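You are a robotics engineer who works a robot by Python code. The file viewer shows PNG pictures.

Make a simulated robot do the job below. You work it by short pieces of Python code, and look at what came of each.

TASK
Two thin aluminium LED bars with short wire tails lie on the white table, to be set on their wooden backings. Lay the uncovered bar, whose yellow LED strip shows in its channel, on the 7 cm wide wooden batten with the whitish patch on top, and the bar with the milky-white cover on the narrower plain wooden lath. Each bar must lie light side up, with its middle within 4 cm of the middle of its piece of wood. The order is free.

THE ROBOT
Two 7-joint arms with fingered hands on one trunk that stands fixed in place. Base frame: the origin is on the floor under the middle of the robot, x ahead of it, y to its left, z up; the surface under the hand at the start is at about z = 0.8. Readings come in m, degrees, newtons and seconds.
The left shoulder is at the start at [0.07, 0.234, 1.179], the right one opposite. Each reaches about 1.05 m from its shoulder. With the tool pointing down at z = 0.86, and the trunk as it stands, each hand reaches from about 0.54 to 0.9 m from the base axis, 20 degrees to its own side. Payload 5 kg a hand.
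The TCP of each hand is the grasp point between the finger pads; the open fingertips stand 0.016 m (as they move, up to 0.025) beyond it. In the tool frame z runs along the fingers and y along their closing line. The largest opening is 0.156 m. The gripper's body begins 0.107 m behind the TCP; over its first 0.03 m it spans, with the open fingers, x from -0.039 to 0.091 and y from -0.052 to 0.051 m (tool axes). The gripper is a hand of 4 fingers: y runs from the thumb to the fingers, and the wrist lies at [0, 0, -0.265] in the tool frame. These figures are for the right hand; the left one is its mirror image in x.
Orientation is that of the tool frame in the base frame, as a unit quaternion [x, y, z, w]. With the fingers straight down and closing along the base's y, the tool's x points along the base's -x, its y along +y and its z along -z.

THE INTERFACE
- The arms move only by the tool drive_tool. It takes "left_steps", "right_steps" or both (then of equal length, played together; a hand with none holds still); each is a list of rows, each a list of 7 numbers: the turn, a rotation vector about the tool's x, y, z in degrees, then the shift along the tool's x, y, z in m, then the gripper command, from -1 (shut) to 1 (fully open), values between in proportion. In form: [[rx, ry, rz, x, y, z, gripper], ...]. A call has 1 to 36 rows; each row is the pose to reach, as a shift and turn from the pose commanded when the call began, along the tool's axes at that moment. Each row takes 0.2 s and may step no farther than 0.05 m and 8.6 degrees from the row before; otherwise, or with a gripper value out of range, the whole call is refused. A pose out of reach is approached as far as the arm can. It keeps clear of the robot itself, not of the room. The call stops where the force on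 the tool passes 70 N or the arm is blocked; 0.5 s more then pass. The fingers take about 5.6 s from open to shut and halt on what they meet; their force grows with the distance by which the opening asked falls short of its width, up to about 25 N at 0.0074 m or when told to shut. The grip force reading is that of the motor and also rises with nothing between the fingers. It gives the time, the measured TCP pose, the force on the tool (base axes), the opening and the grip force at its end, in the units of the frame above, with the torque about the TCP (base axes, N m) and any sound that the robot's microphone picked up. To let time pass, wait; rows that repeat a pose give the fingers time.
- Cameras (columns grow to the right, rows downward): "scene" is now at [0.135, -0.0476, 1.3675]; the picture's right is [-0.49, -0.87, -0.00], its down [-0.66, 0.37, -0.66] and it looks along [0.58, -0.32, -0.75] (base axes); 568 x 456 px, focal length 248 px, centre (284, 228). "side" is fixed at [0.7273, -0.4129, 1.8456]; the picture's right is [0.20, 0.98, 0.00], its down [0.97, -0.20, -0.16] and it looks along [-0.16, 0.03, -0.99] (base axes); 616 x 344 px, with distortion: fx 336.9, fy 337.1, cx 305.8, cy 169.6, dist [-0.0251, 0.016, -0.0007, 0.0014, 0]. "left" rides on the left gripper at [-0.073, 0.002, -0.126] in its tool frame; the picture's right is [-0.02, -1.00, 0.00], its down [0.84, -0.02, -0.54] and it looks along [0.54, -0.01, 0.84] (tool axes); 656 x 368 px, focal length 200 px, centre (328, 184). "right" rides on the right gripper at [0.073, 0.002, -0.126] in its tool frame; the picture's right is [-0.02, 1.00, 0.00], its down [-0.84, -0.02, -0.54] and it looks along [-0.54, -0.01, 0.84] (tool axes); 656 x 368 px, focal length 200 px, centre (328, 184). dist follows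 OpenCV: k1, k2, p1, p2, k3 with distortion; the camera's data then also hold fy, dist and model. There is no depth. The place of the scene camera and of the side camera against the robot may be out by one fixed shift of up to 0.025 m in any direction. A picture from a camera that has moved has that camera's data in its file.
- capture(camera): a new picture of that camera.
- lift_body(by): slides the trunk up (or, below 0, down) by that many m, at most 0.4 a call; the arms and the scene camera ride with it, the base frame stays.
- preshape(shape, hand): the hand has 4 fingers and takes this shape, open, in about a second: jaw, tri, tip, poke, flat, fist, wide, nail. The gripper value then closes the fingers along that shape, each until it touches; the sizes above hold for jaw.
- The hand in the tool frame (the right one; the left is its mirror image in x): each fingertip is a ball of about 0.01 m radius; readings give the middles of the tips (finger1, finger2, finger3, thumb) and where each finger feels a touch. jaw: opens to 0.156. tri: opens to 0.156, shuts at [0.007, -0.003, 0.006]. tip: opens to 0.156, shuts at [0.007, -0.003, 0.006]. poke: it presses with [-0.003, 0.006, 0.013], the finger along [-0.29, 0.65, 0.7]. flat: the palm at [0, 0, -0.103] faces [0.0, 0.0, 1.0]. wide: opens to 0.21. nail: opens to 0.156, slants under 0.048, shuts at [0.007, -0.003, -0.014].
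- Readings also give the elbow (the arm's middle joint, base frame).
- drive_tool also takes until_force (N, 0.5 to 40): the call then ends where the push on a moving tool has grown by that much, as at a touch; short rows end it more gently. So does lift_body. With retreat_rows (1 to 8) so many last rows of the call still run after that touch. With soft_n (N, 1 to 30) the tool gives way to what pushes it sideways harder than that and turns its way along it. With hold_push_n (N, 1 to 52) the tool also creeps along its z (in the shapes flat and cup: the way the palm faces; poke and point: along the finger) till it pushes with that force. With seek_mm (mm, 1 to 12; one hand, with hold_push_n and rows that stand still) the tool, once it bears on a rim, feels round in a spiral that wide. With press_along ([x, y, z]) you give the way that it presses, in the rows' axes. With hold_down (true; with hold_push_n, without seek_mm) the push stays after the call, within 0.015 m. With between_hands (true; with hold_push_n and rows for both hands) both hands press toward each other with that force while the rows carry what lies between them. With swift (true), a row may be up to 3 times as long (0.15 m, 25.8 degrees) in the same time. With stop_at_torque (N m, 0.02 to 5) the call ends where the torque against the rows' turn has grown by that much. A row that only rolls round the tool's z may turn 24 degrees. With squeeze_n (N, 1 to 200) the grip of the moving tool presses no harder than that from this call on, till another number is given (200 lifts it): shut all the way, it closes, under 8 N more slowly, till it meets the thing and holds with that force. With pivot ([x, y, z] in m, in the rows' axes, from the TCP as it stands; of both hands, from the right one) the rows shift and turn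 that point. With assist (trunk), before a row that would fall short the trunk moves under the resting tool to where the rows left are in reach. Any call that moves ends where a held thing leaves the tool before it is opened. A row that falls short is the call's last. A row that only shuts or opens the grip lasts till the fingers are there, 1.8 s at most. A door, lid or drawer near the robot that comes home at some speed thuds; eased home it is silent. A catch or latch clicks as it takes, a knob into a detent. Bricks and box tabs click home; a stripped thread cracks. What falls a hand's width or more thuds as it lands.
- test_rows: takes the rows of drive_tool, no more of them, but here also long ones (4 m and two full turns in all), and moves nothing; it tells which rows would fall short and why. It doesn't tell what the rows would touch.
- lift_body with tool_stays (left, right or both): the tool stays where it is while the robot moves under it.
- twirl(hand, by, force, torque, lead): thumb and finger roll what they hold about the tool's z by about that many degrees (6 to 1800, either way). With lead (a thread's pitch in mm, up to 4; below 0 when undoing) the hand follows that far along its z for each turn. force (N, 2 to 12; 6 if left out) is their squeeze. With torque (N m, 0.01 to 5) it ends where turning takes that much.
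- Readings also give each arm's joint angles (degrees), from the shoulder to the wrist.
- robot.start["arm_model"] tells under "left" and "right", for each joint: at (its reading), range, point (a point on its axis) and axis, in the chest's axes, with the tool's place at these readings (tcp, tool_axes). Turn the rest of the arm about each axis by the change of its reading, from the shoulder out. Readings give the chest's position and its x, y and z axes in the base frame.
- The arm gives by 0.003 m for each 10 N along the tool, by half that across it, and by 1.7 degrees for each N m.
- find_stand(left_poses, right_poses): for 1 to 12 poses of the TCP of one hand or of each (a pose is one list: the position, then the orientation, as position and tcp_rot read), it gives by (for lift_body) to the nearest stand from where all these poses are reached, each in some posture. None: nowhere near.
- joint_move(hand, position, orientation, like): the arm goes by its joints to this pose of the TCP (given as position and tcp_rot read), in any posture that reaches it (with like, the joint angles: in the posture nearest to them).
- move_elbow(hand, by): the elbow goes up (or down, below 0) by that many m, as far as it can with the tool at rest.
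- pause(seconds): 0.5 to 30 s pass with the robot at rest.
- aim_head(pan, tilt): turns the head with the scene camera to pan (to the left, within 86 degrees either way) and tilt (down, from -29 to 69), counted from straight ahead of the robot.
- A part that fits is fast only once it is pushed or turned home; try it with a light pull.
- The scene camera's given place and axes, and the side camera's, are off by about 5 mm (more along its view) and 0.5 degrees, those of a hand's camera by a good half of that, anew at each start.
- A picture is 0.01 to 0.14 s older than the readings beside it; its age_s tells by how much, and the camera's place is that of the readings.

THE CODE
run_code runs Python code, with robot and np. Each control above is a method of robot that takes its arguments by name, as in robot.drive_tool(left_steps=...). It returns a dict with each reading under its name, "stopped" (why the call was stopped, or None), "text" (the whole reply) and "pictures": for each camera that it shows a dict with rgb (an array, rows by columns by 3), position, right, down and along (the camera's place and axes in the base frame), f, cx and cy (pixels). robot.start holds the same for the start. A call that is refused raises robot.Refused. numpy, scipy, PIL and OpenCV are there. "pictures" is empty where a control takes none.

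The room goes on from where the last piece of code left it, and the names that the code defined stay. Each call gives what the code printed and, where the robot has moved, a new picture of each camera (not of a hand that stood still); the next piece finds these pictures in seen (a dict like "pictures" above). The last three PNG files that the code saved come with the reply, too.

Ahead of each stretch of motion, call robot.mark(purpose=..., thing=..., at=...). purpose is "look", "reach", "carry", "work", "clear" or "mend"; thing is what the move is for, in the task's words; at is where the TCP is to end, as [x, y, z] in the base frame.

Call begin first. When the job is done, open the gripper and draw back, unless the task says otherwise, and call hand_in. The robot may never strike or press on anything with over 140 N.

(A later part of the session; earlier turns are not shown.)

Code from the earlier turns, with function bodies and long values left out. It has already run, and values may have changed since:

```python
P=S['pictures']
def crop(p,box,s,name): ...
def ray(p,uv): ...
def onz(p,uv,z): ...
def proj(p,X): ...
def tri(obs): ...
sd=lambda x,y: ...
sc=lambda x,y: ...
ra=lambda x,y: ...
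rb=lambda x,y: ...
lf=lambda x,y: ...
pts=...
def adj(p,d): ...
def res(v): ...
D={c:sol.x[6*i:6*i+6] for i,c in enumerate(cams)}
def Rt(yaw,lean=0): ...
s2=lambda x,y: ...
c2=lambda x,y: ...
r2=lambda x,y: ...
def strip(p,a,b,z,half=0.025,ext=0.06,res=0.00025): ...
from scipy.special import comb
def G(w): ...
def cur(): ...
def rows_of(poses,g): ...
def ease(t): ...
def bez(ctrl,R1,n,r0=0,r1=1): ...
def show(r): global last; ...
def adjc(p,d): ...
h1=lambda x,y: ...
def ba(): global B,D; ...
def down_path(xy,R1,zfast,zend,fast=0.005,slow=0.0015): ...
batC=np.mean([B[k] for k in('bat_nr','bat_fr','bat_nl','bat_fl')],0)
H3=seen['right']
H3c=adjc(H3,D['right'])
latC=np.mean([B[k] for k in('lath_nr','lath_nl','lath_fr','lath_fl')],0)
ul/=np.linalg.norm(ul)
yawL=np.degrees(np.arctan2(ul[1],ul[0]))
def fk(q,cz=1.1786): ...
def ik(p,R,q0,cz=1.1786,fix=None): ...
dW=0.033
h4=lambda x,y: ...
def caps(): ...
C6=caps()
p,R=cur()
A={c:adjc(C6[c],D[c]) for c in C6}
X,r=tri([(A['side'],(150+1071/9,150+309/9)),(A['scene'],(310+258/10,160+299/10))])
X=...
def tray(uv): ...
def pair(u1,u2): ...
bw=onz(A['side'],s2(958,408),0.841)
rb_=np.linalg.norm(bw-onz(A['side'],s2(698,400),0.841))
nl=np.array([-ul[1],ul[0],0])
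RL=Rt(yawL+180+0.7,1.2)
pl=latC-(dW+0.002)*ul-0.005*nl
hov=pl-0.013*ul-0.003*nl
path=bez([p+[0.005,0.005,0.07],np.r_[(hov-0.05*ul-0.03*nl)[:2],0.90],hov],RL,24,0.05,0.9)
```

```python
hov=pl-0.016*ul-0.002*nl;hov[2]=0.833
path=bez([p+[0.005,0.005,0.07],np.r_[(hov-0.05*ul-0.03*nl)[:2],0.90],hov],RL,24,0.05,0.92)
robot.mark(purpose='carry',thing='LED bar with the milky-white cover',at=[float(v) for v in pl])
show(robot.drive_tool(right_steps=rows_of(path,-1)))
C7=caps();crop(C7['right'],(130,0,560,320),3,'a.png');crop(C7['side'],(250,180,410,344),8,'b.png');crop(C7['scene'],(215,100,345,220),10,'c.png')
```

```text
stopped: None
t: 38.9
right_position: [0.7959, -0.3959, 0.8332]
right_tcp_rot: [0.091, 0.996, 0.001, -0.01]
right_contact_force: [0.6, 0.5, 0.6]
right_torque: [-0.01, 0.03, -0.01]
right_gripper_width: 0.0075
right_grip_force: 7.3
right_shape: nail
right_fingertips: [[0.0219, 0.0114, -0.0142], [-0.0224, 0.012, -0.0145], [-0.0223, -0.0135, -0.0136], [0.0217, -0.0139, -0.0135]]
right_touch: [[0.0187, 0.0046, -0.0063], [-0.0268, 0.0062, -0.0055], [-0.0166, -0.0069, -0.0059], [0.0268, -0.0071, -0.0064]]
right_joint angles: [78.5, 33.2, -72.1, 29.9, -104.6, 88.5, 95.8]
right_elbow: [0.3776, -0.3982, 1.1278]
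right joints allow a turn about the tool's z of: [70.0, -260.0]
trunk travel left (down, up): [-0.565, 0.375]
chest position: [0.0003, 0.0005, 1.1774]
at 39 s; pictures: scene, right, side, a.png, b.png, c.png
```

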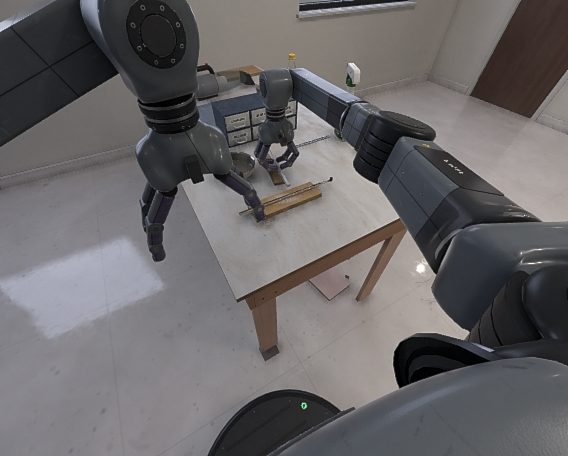

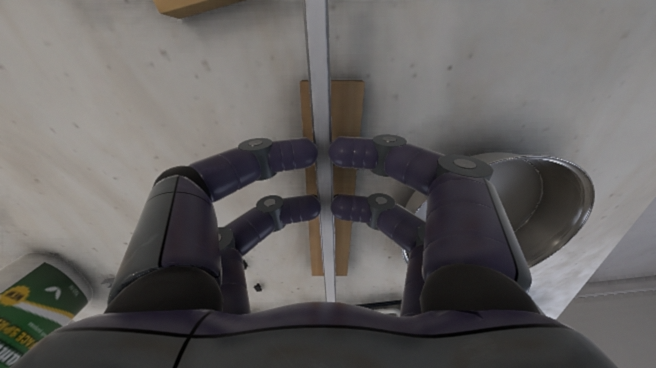

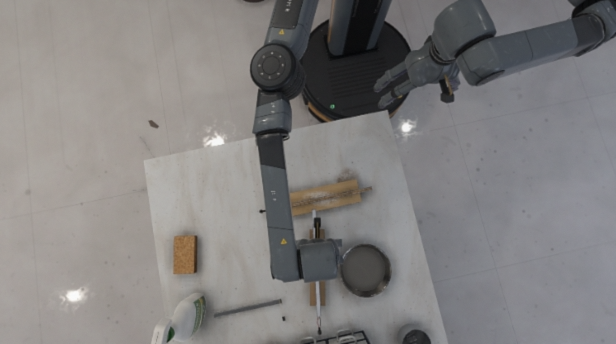

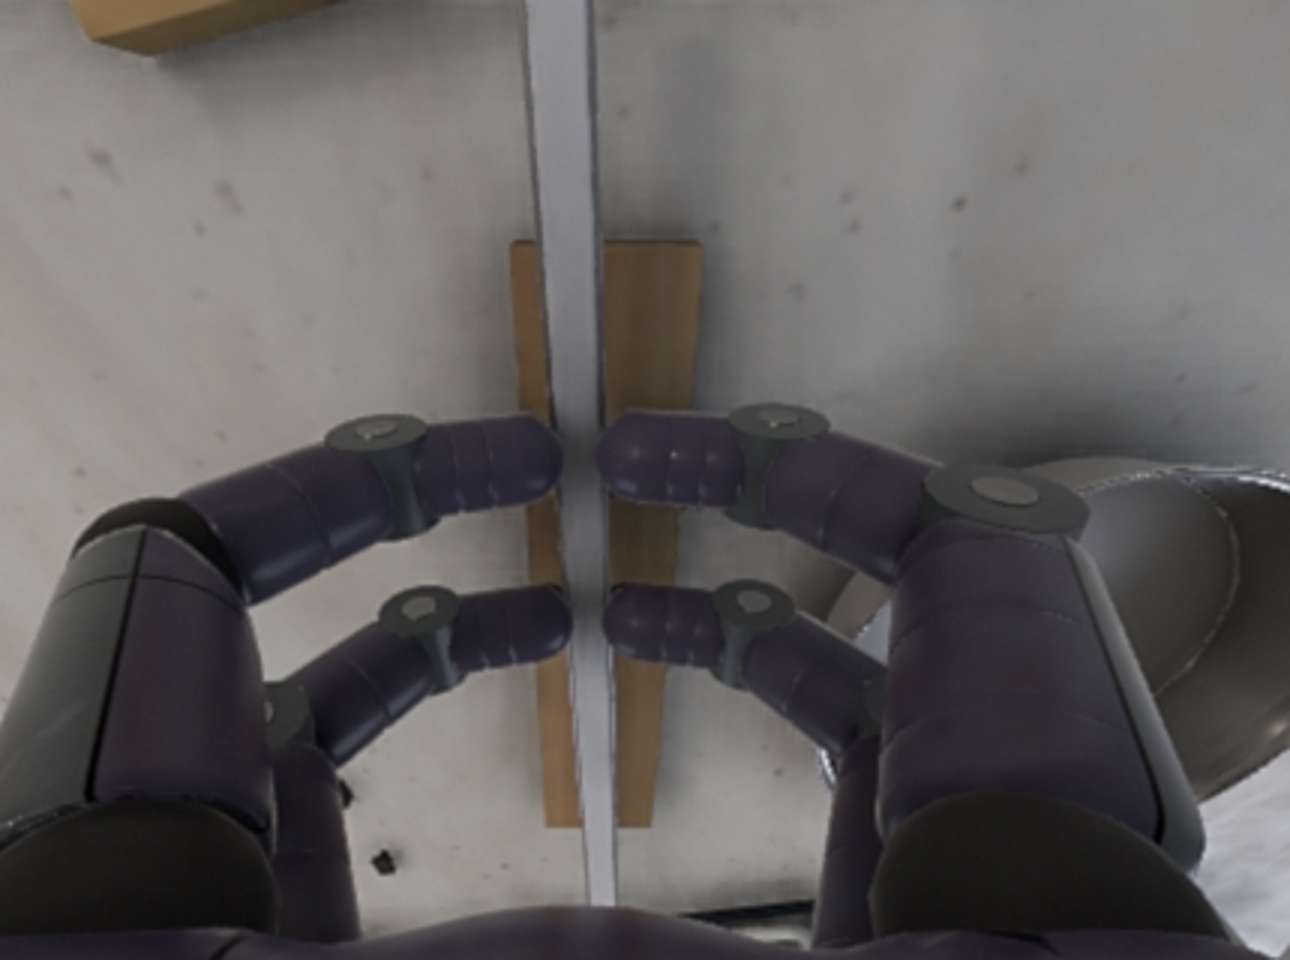

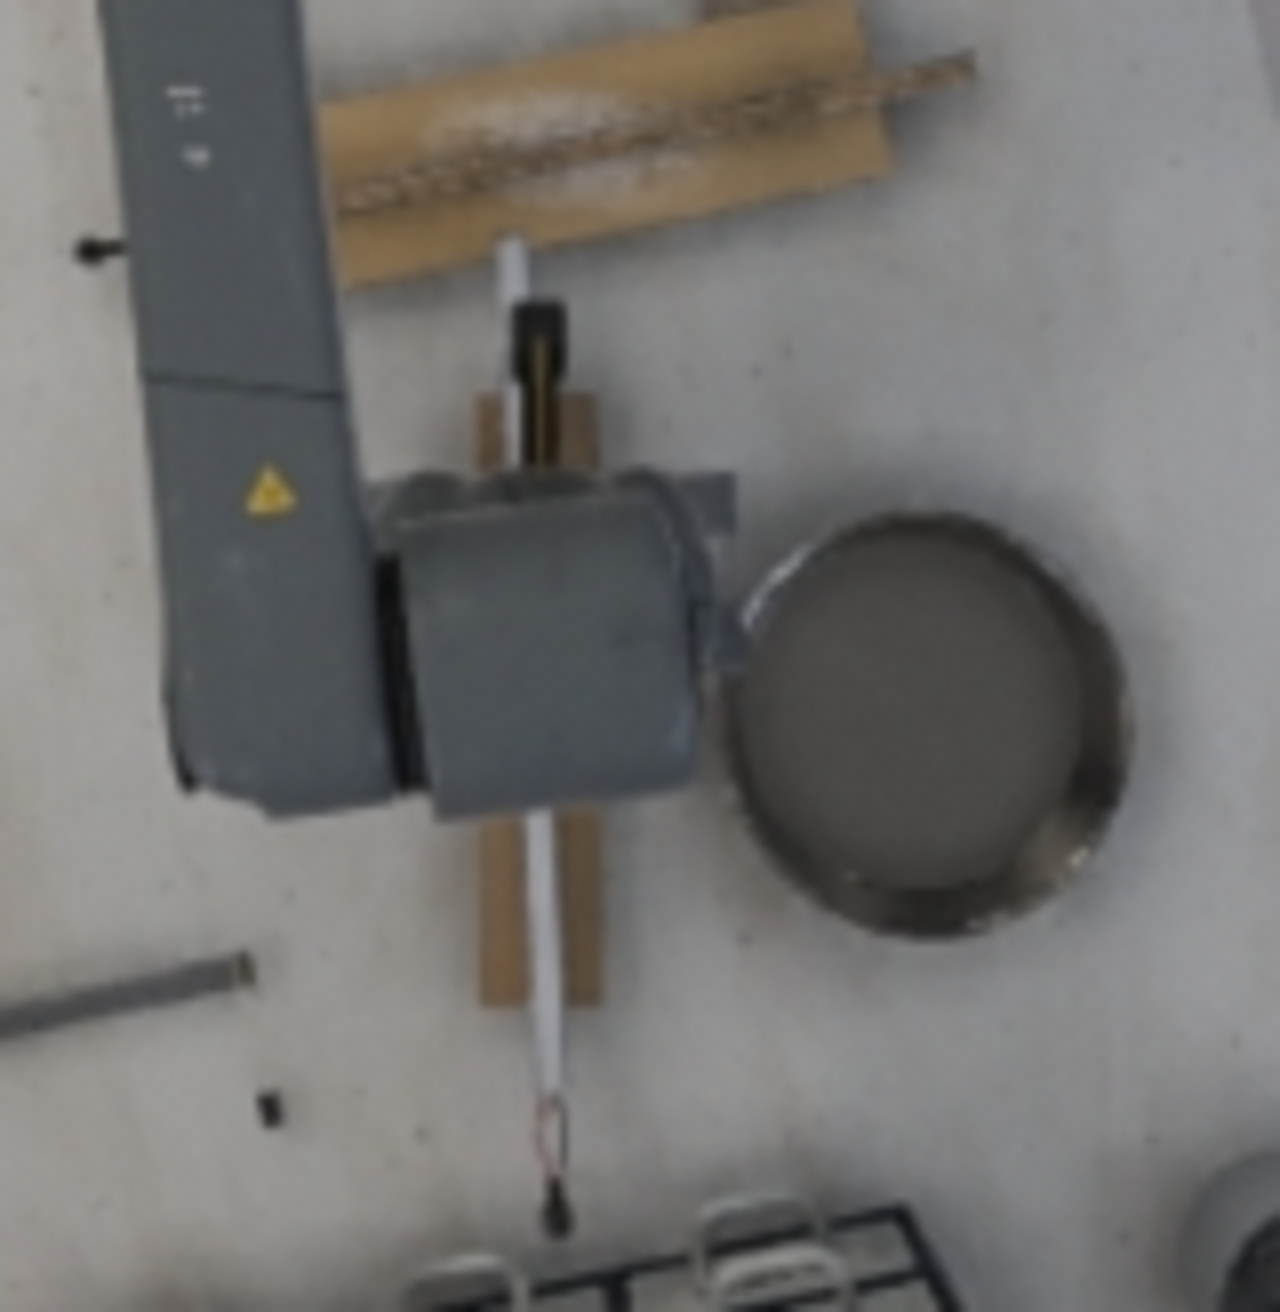

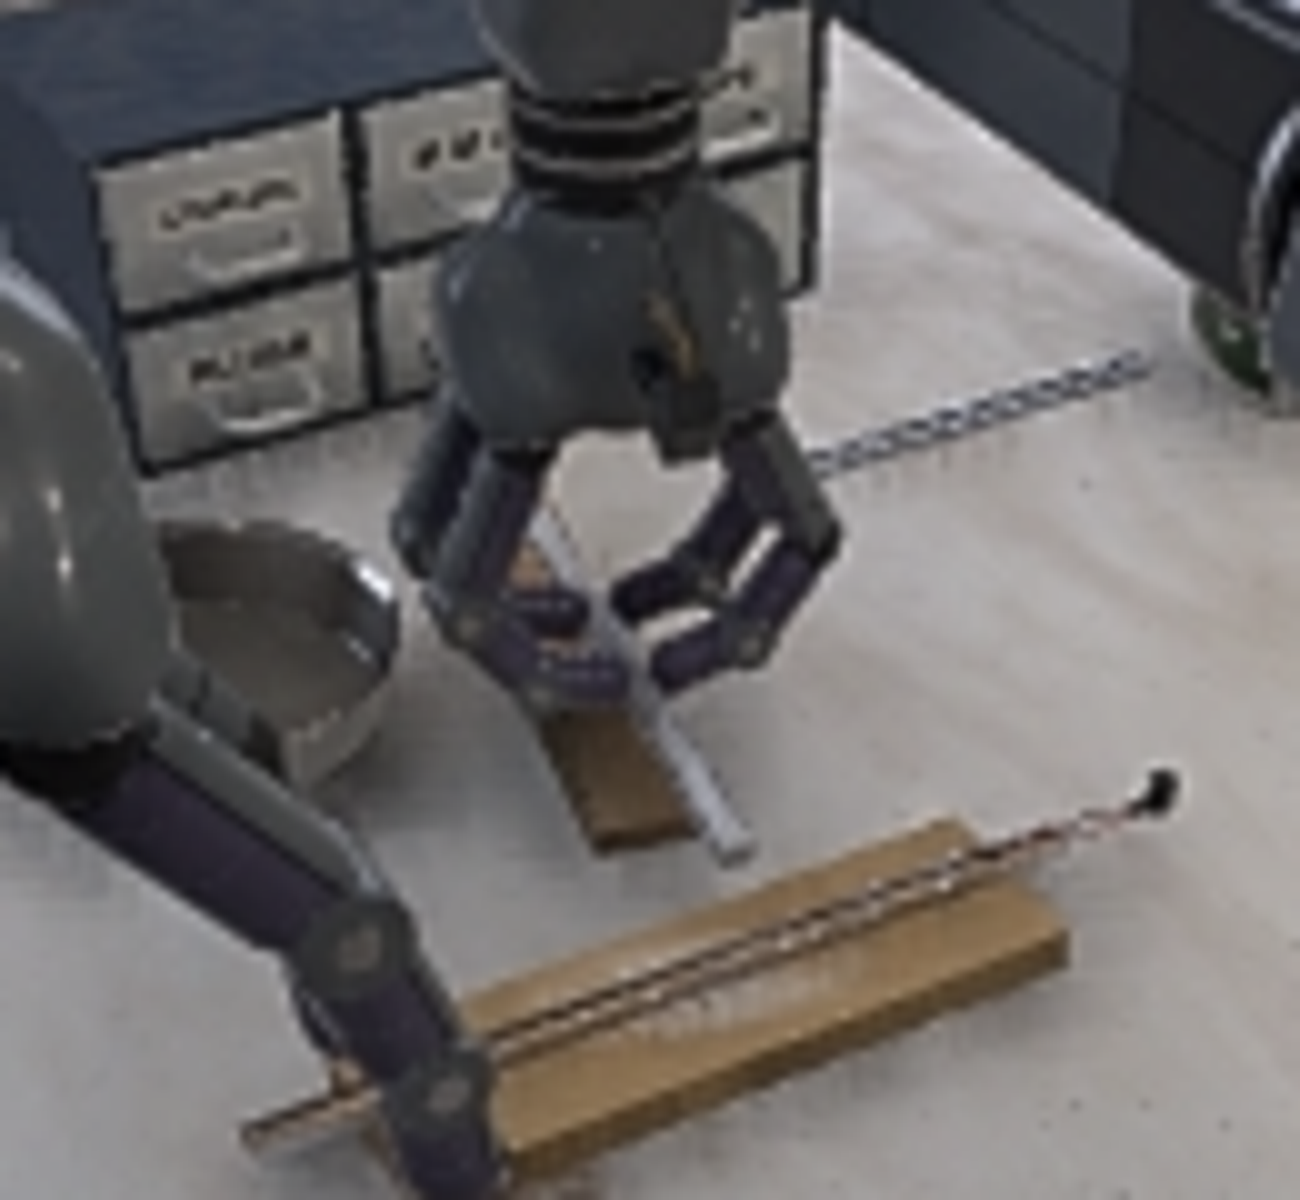

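```python
p,R=cur();A={c:adjc(C7[c],D[c]) for c in C7}
s7=lambda x,y:(250+x/8,180+y/8);c7=lambda x,y:(215+x/10,100+y/10);r7=lambda x,y:(130+x/3,y/3)
L=lambda X:np.array([(X-latC)@ul,(X-latC)@nl,X[2]])
X,r=tri([(A['side'],s7(511,238)),(A['scene'],c7(738,846))]);print('near end',X,r,L(X),R.inv().apply(X-p))
for z in (0.835,0.845):
    X=onz(A['side'],s7(550,1095),z);print('wire end',X,L(X),R.inv().apply(X-p))
    X=onz(A['side'],s7(558,1237),z+0.008);print('plug edge',X,L(X))
print('batten edge',onz(A['side'],s7(511,255),0.818),onz(A['right'],r7(97,42),0.818),onz(A['right'],r7(150,56),0.799))
for uv,k in [((511,241),'lath_nr'),((703,241),'lath_nl'),((547,827),'lath_fr'),((652,827),'lath_fl')]:
    X=onz(A['right'],r7(*uv),0.811);print(k,L(X),tri([(A['right'],r7(*uv)),(adjc(P['right'],D['right']),pts[k]['right'])])[0])
print('rim',L(onz(A['right'],r7(818,760),0.841)),L(onz(A['right'],r7(860,628),0.841)),'tcp',L(p))
for uv in [(559,5),(575,400),(602,900)]: print(L(onz(A['right'],r7(*uv),0.844)))
```

```text
near end [ 0.6814 -0.3781  0.8435] [0.0001 0.0001] [-0.1671 -0.0098  0.8435] [ 0.116  -0.0032 -0.0079]
wire end [ 0.9797 -0.4272  0.835 ] [0.135  0.0012 0.835 ] [-0.1863  0.0025 -0.0055]
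plug edge [ 1.0243 -0.4343  0.843 ] [0.1802 0.0031 0.843 ]
wire end [ 0.9771 -0.427   0.845 ] [0.1324 0.0008 0.845 ] [-0.1836  0.0022 -0.0155]
plug edge [ 1.0213 -0.434   0.853 ] [0.1772 0.0027 0.853 ]
batten edge [ 0.6866 -0.3787  0.818 ] [ 0.6855 -0.4674  0.818 ] [ 0.6846 -0.4689  0.799 ]
lath_nr [-0.1113 -0.0215  0.811 ] [ 0.7342 -0.4011  0.8124]
lath_nl [-0.1113  0.0225  0.811 ] [ 0.7429 -0.3583  0.8113]
lath_fr [ 0.11   -0.0225  0.811 ] [ 0.9465 -0.4443  0.8136]
lath_fl [0.1101 0.0221 0.811 ] [ 0.96   -0.4018  0.8105]
rim [0.0306 0.0673 0.841 ] [-0.0221  0.0681  0.841 ] tcp [-0.0514 -0.0046  0.8332]
[-0.1458 -0.0079  0.844 ]
[-0.0847 -0.0065  0.844 ]
[0.1051 0.0004 0.844 ]
at 39 s; pictures: none, as the robot has not moved
```

```python
e=p+0.015*ul+0.0004*nl
robot.mark(purpose='carry',thing='LED bar with the milky-white cover',at=[float(e[0]),float(e[1]),0.809])
show(robot.drive_tool(right_steps=rows_of(down_path(e[:2],RL,0.814,0.803,fast=0.004,slow=0.0012),-1),until_force=2.5))
C8=caps();crop(C8['right'],(130,0,560,320),3,'a.png');crop(C8['side'],(250,180,410,344),8,'b.png');crop(C8['scene'],(215,100,345,220),10,'c.png')
```

```text
stopped: stopped in row 11 (right hand): the force on the tool changed by as much as was asked; the commanded pose now lies on the row's line, as far along as the tool got
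t: 41.7
right_position: [0.8108, -0.401, 0.8099]
right_tcp_rot: [0.094, 0.995, 0.001, -0.011]
right_contact_force: [-0.5, 0.1, 0.5]
right_torque: [0.0, -0.04, 0.02]
right_gripper_width: 0.0075
right_grip_force: 6.8
right_shape: nail
right_fingertips: [[0.0219, 0.0114, -0.0142], [-0.0224, 0.012, -0.0145], [-0.0223, -0.0135, -0.0136], [0.0217, -0.0139, -0.0135]]
right_touch: [[0.0182, 0.0041, -0.0059], [-0.0259, 0.0056, -0.0056], [-0.0187, -0.0072, -0.006], [0.0265, -0.0072, -0.0052]]
right_joint angles: [79.2, 25.8, -72.0, 15.9, -105.2, 85.4, 90.2]
right_elbow: [0.3974, -0.3595, 1.1291]
right joints allow a turn about the tool's z of: [80.0, -260.0]
trunk travel left (down, up): [-0.564, 0.376]
chest position: [0.0, 0.0005, 1.1773]
stopped in row 11 (right hand): the force on the tool changed by as much as was asked; the commanded pose now lies on the row's line, as far along as the tool got
at 42 s; pictures: scene, right, side, a.png, b.png, c.png
```

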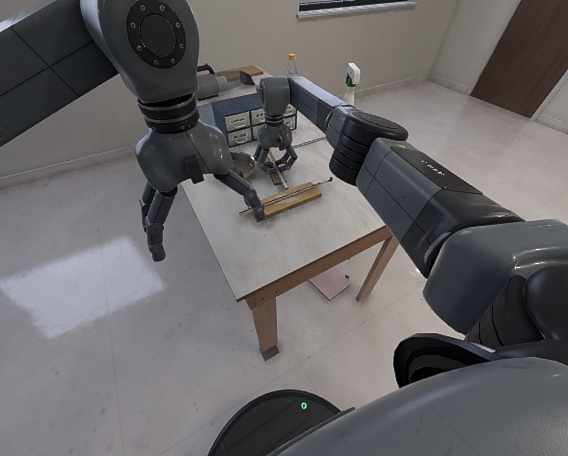

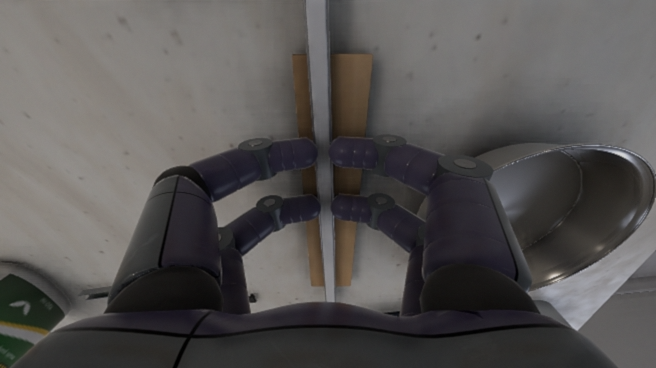

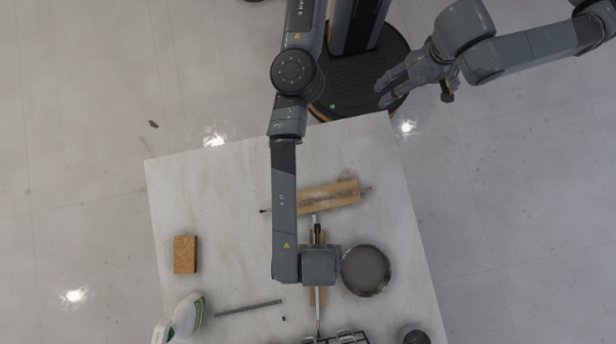

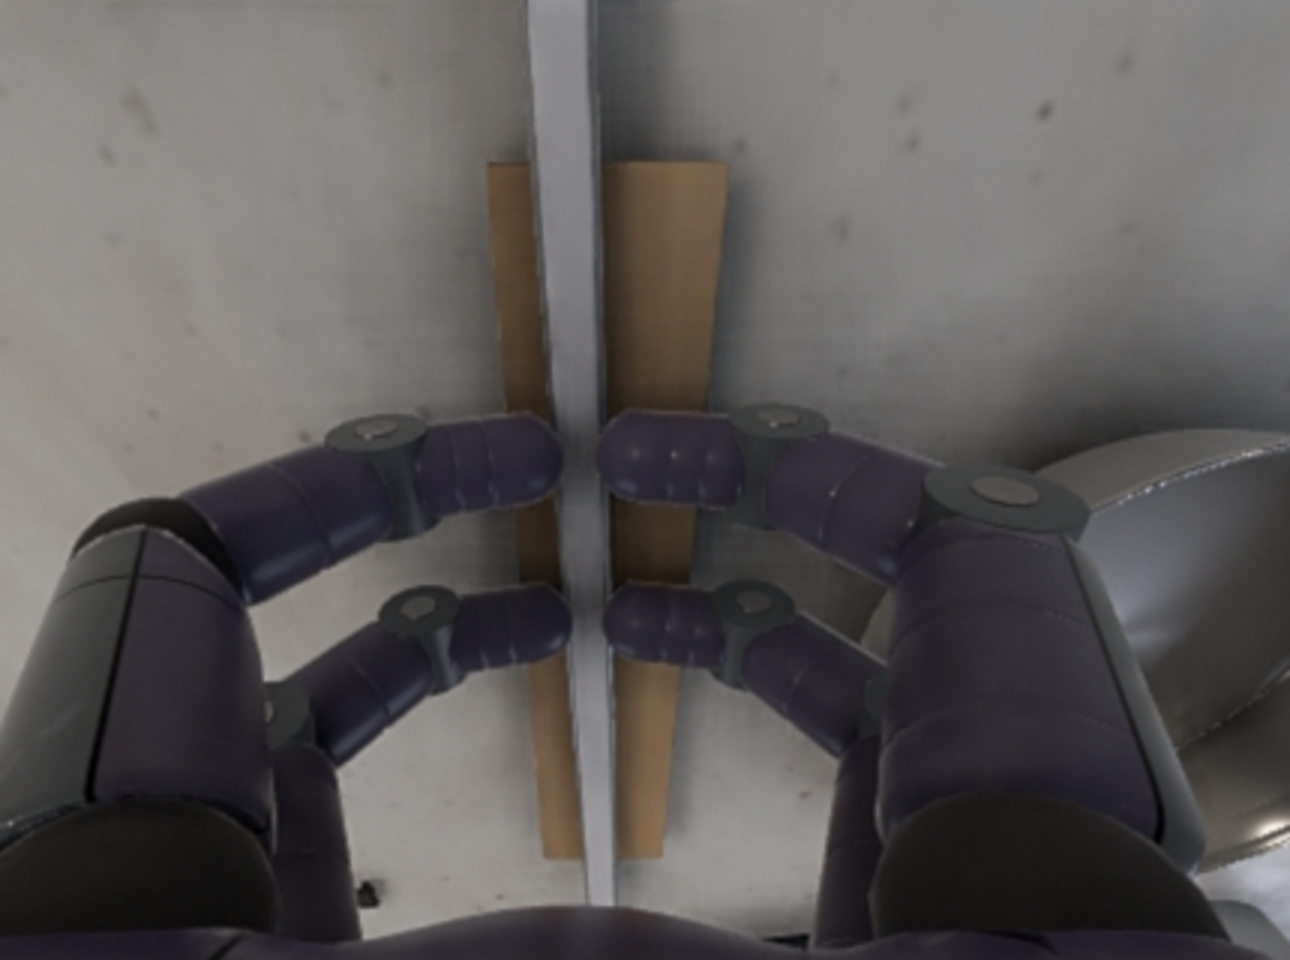

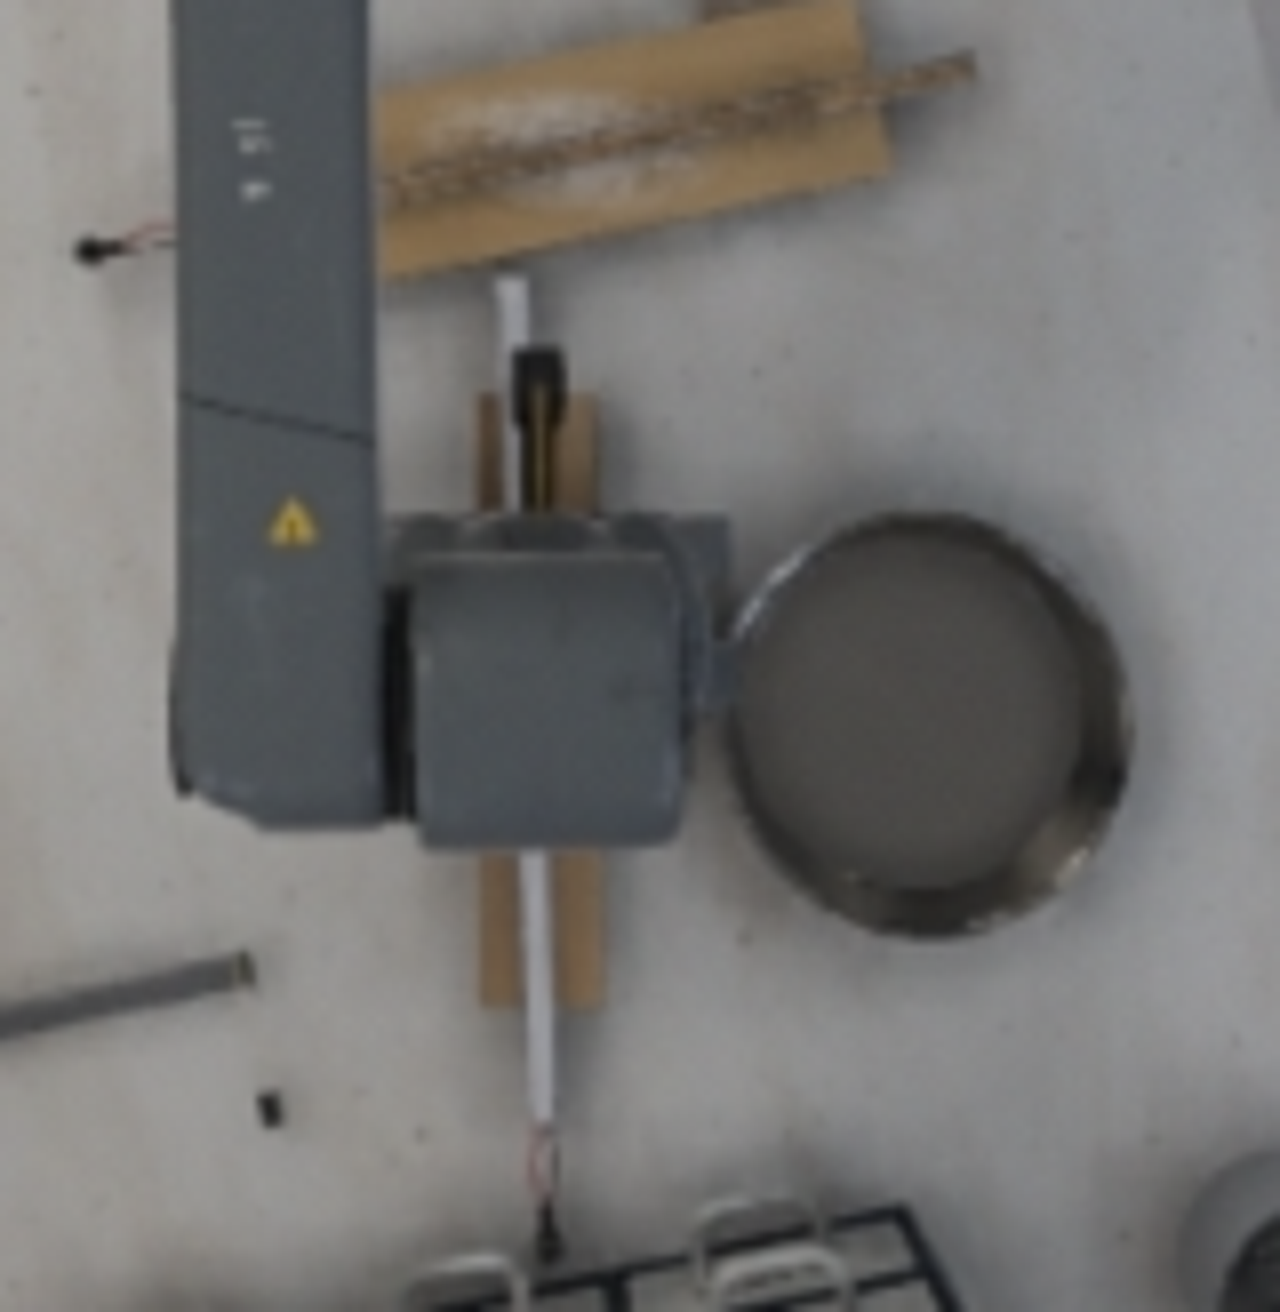

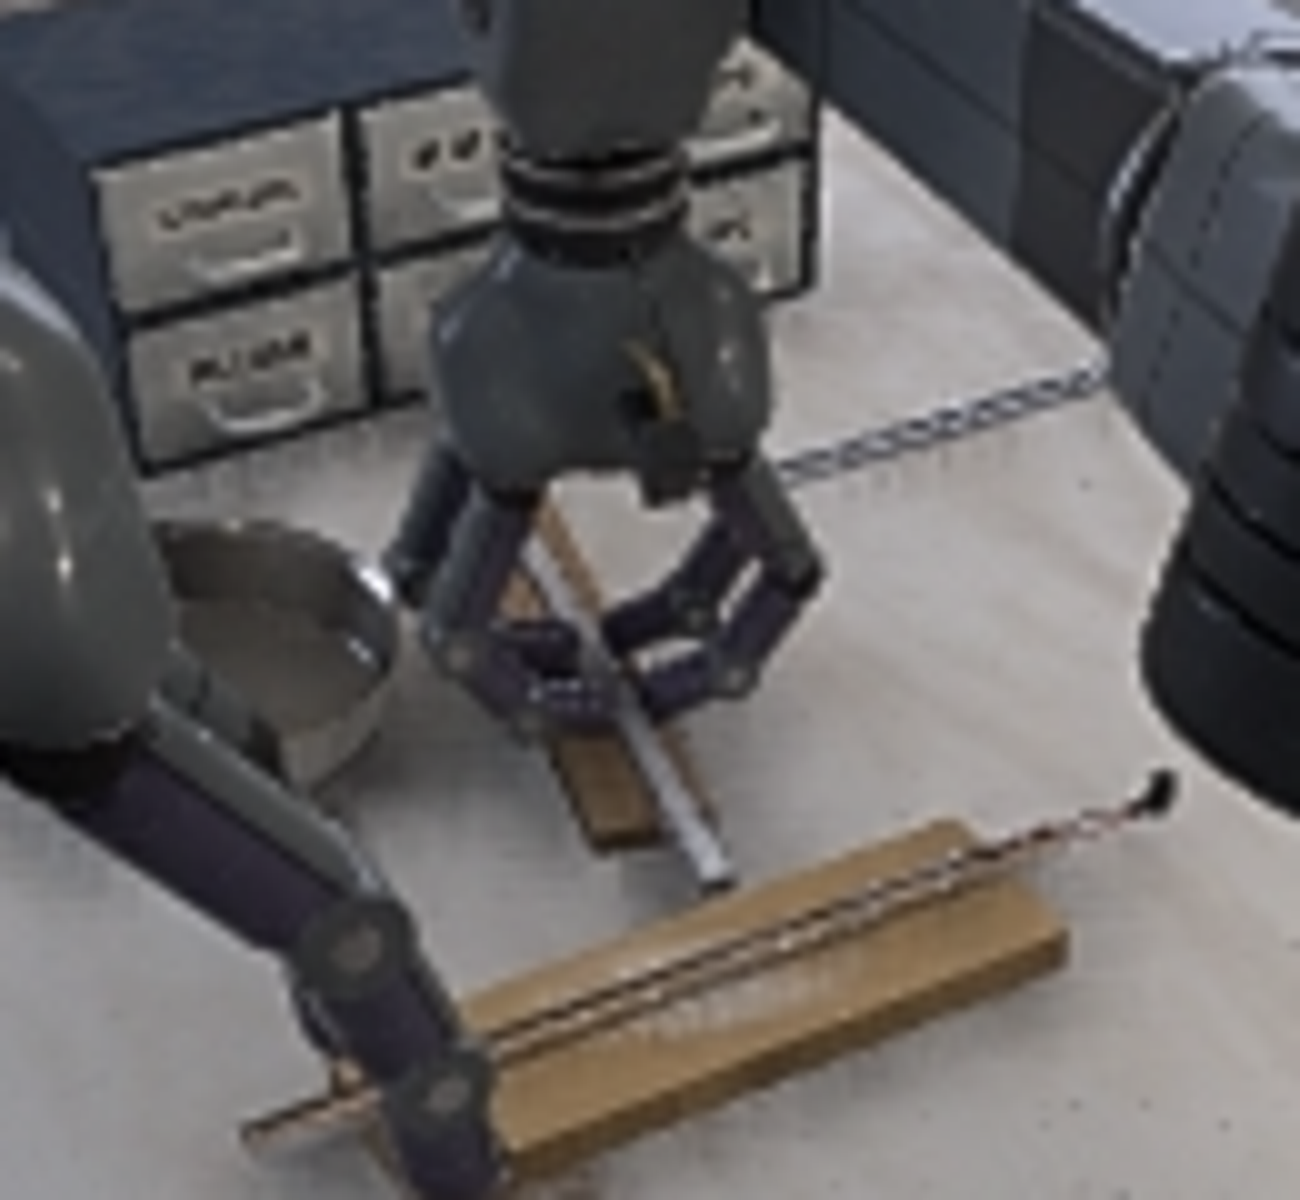

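```python
p,R=cur();end=np.array([0.58,-0.56,0.98])
robot.mark(purpose='clear',thing='LED bar with the milky-white cover',at=[float(v) for v in end])
up=[(p+[0,0,z],R) for z in (0,0.003,0.010,0.020,0.032,0.046)]
Cb=np.array([up[-1][0],up[-1][0]+[0,0,0.07],end+[0.06,0.04,-0.01],end]);n=15
tail=[]
for i in range(1,n+1):
    t=i/n;s=t+t*t-t**3
    tail.append((sum(comb(3,k)*s**k*(1-s)**(3-k)*Cb[k] for k in range(4)),R))
rows=rows_of(up+tail,[G(0.019)]*len(up)+[1]*n)
t=robot.test_rows(right_steps=rows)['text'];print(t)
if 'every row is in reach' in t: show(robot.drive_tool(right_steps=rows))
C9=caps();crop(C9['right'],(250,120,520,320),5,'a.png');crop(C9['side'],(250,170,410,344),8,'b.png');crop(C9['scene'],(215,100,345,230),10,'c.png')
```

```text
every row is in reach
right fingertips at the last pose, as now bent (base frame): [[0.559, -0.543, 0.995], [0.602, -0.551, 0.994], [0.597, -0.575, 0.994], [0.554, -0.568, 0.995]]
stopped: None
t: 46.9
right_position: [0.577, -0.558, 0.9797]
right_tcp_rot: [0.094, 0.995, 0.001, -0.011]
right_contact_force: [0.2, -0.1, -0.2]
right_torque: [0.01, 0.02, 0.0]
right_gripper_width: 0.1554
right_grip_force: 0.0
right_shape: nail
right_fingertips: [[0.022, 0.0864, 0.0066], [-0.0221, 0.0881, 0.0062], [-0.0225, -0.0875, 0.0061], [0.0222, -0.0879, 0.0065]]
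right_joint angles: [78.1, 79.3, -67.1, 77.2, -94.4, 101.5, 98.0]
right_elbow: [0.1683, -0.5705, 1.1706]
right joints allow a turn about the tool's z of: [70.0, -270.0]
trunk travel left (down, up): [-0.564, 0.376]
chest position: [0.0001, 0.0002, 1.1773]
at 47 s; pictures: scene, right, side, a.png, b.png, c.png
```

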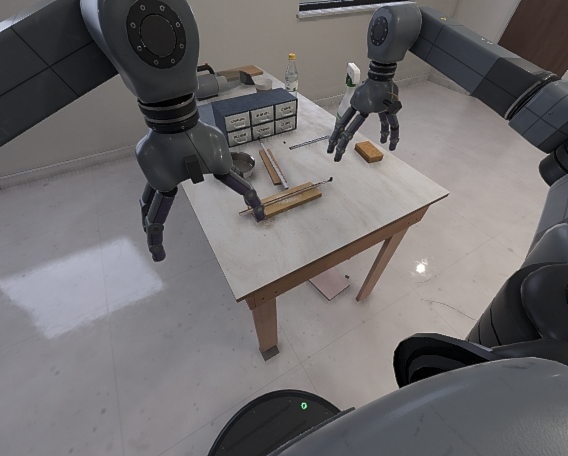

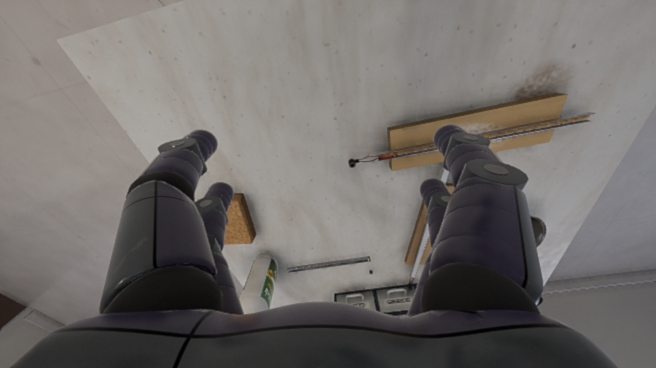

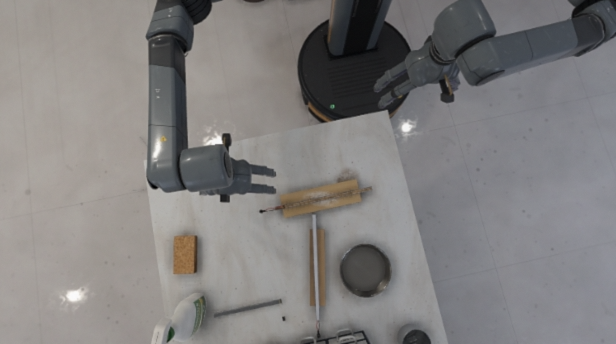

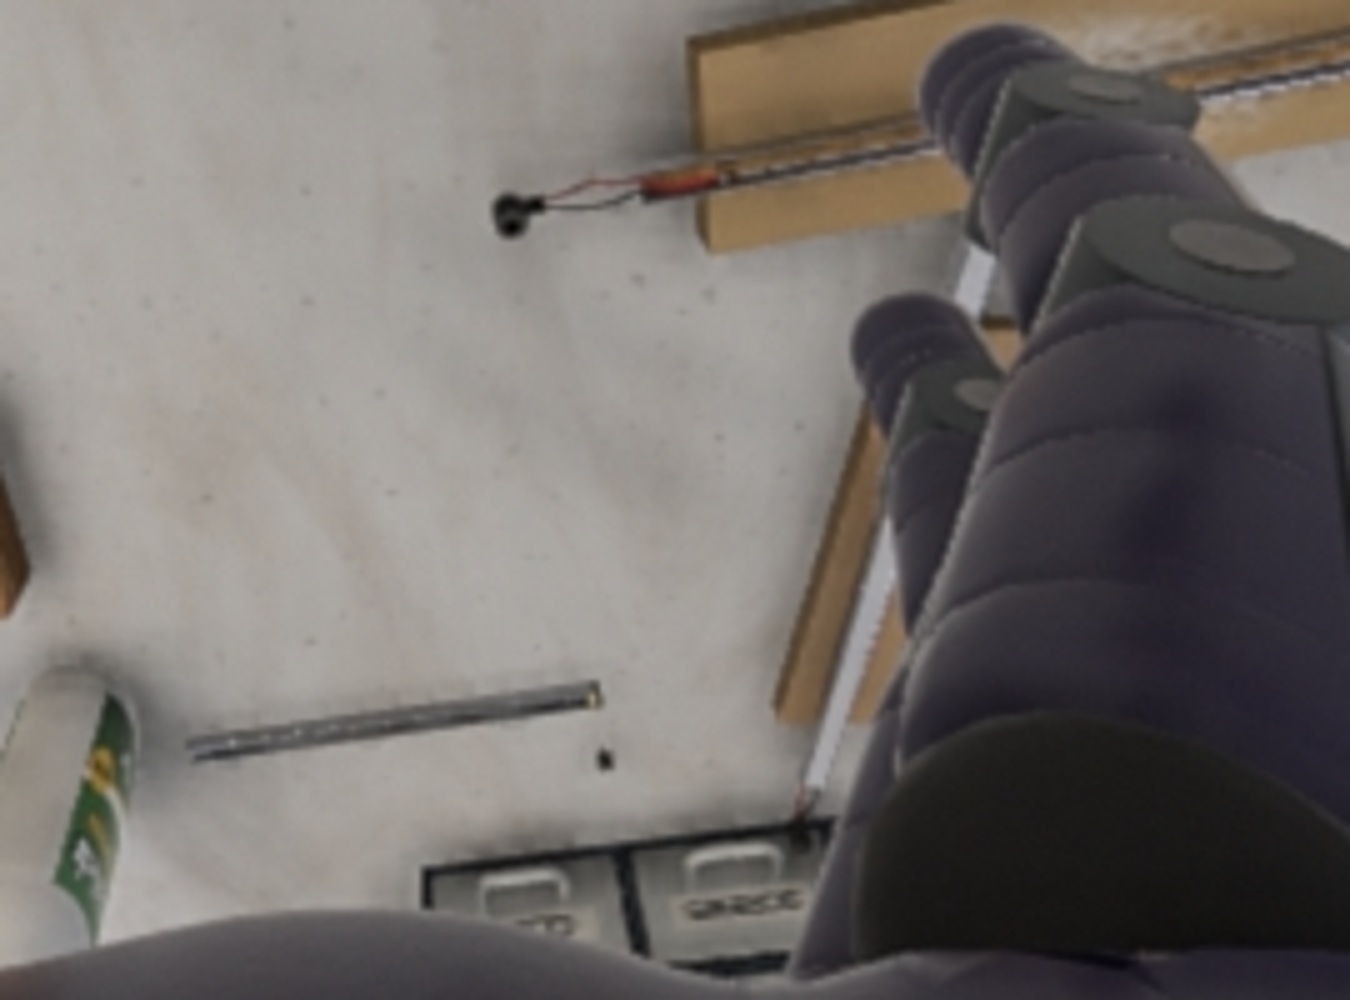

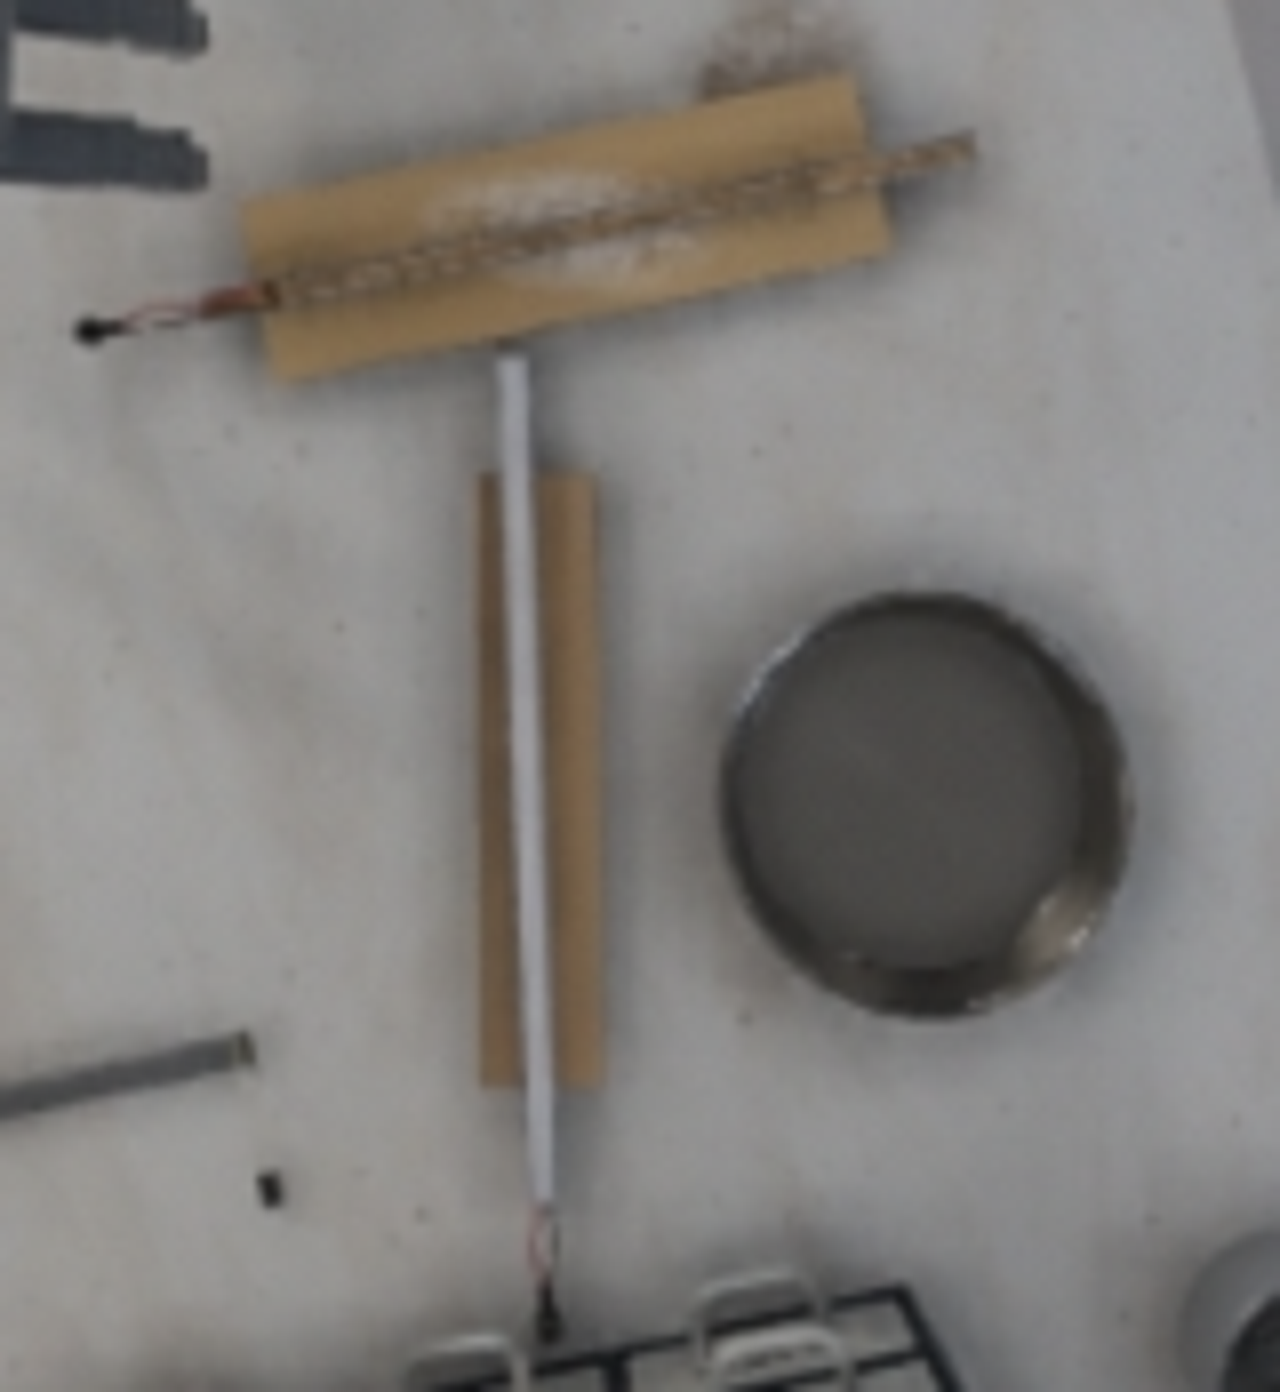

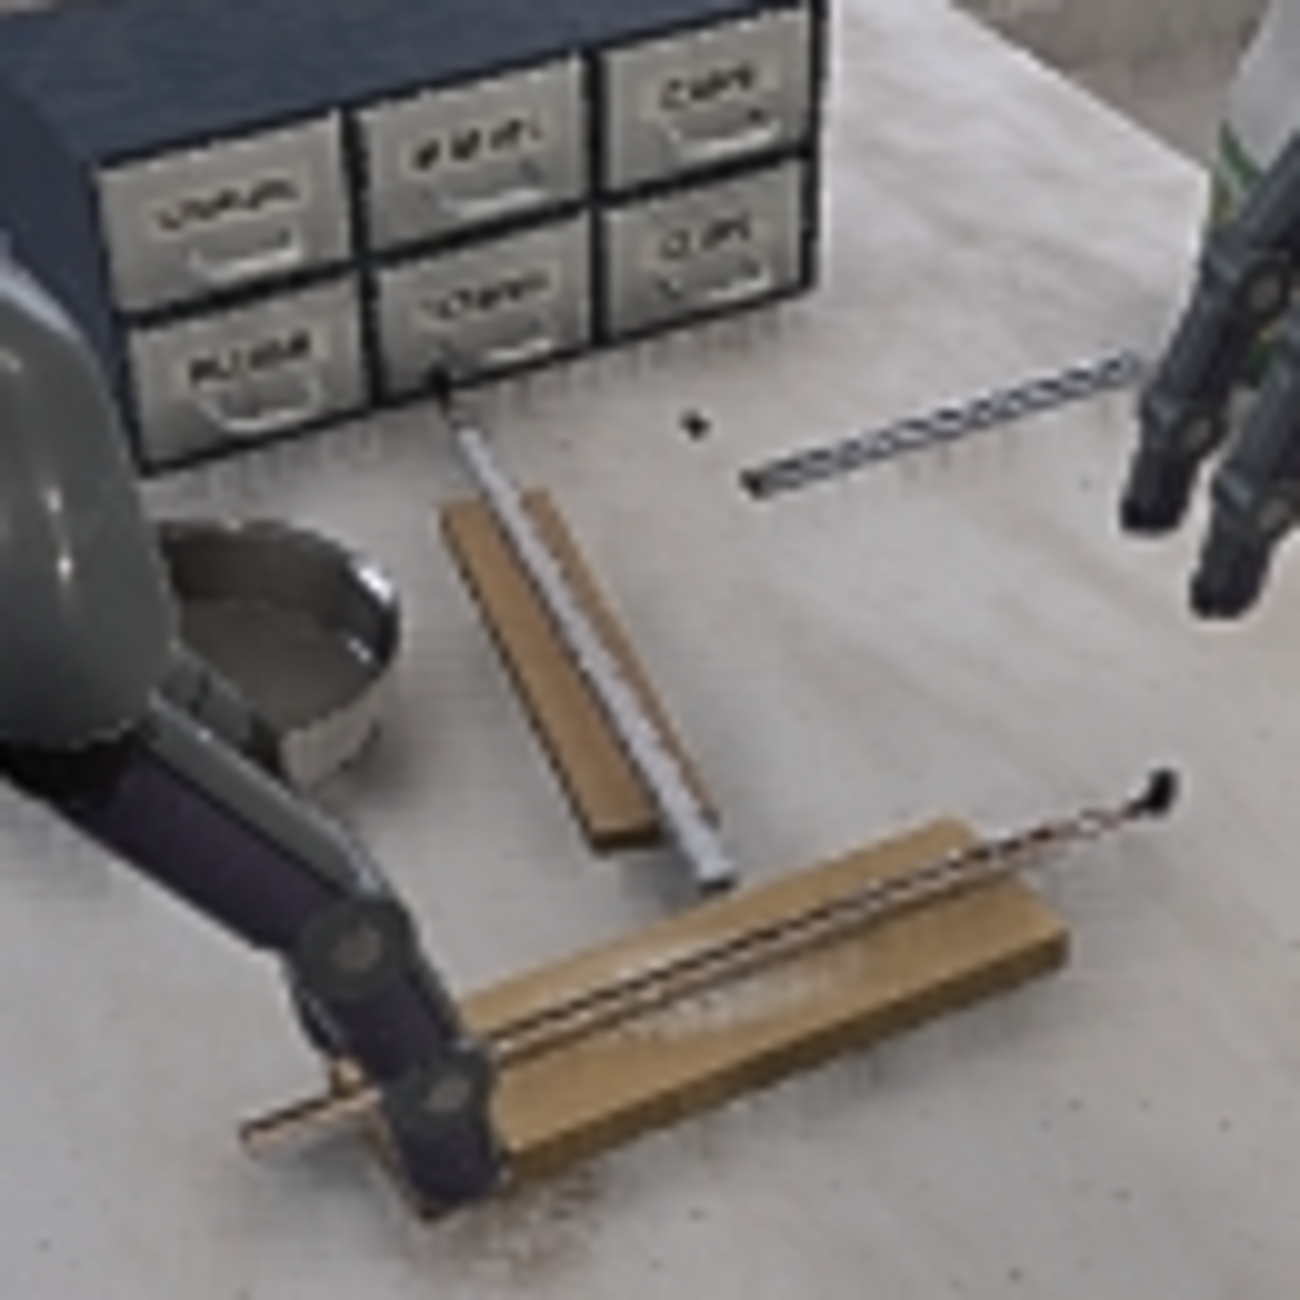

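```python
As=adjc(C9['side'],D['side']);s9=lambda x,y,z:onz(As,(250+x/8,170+y/8),z)[:2]
bat=np.mean([s9(*u,0.817) for u in[(241,204),(853,72),(891,248),(277,386)]],0)
lat=np.mean([s9(*u,0.811) for u in[(478,474),(596,474),(482,1086),(605,1086)]],0)
print('uncovered',np.linalg.norm((s9(976,145,0.823)+s9(203,306,0.823))/2-bat),'with tail',np.linalg.norm((s9(976,145,0.823)+s9(73,332,0.823))/2-bat))
print('white',np.linalg.norm((s9(512,357,0.819)+s9(541,1202,0.819))/2-lat),'with tail',np.linalg.norm((s9(512,357,0.819)+s9(548,1342,0.825))/2-lat))
print('wood moved',np.linalg.norm(bat-batC[:2]),np.linalg.norm(lat-latC[:2]))
```

```text
uncovered 0.009078750291432808 with tail 0.016046821194411327
white 0.006054737005562297 with tail 0.020622463630729553
wood moved 0.0002801388256852154 4.363623737581047e-05
at 47 s; pictures: none, as the robot has not moved
```

Request:
hand_in()

```text
Handed in.
```

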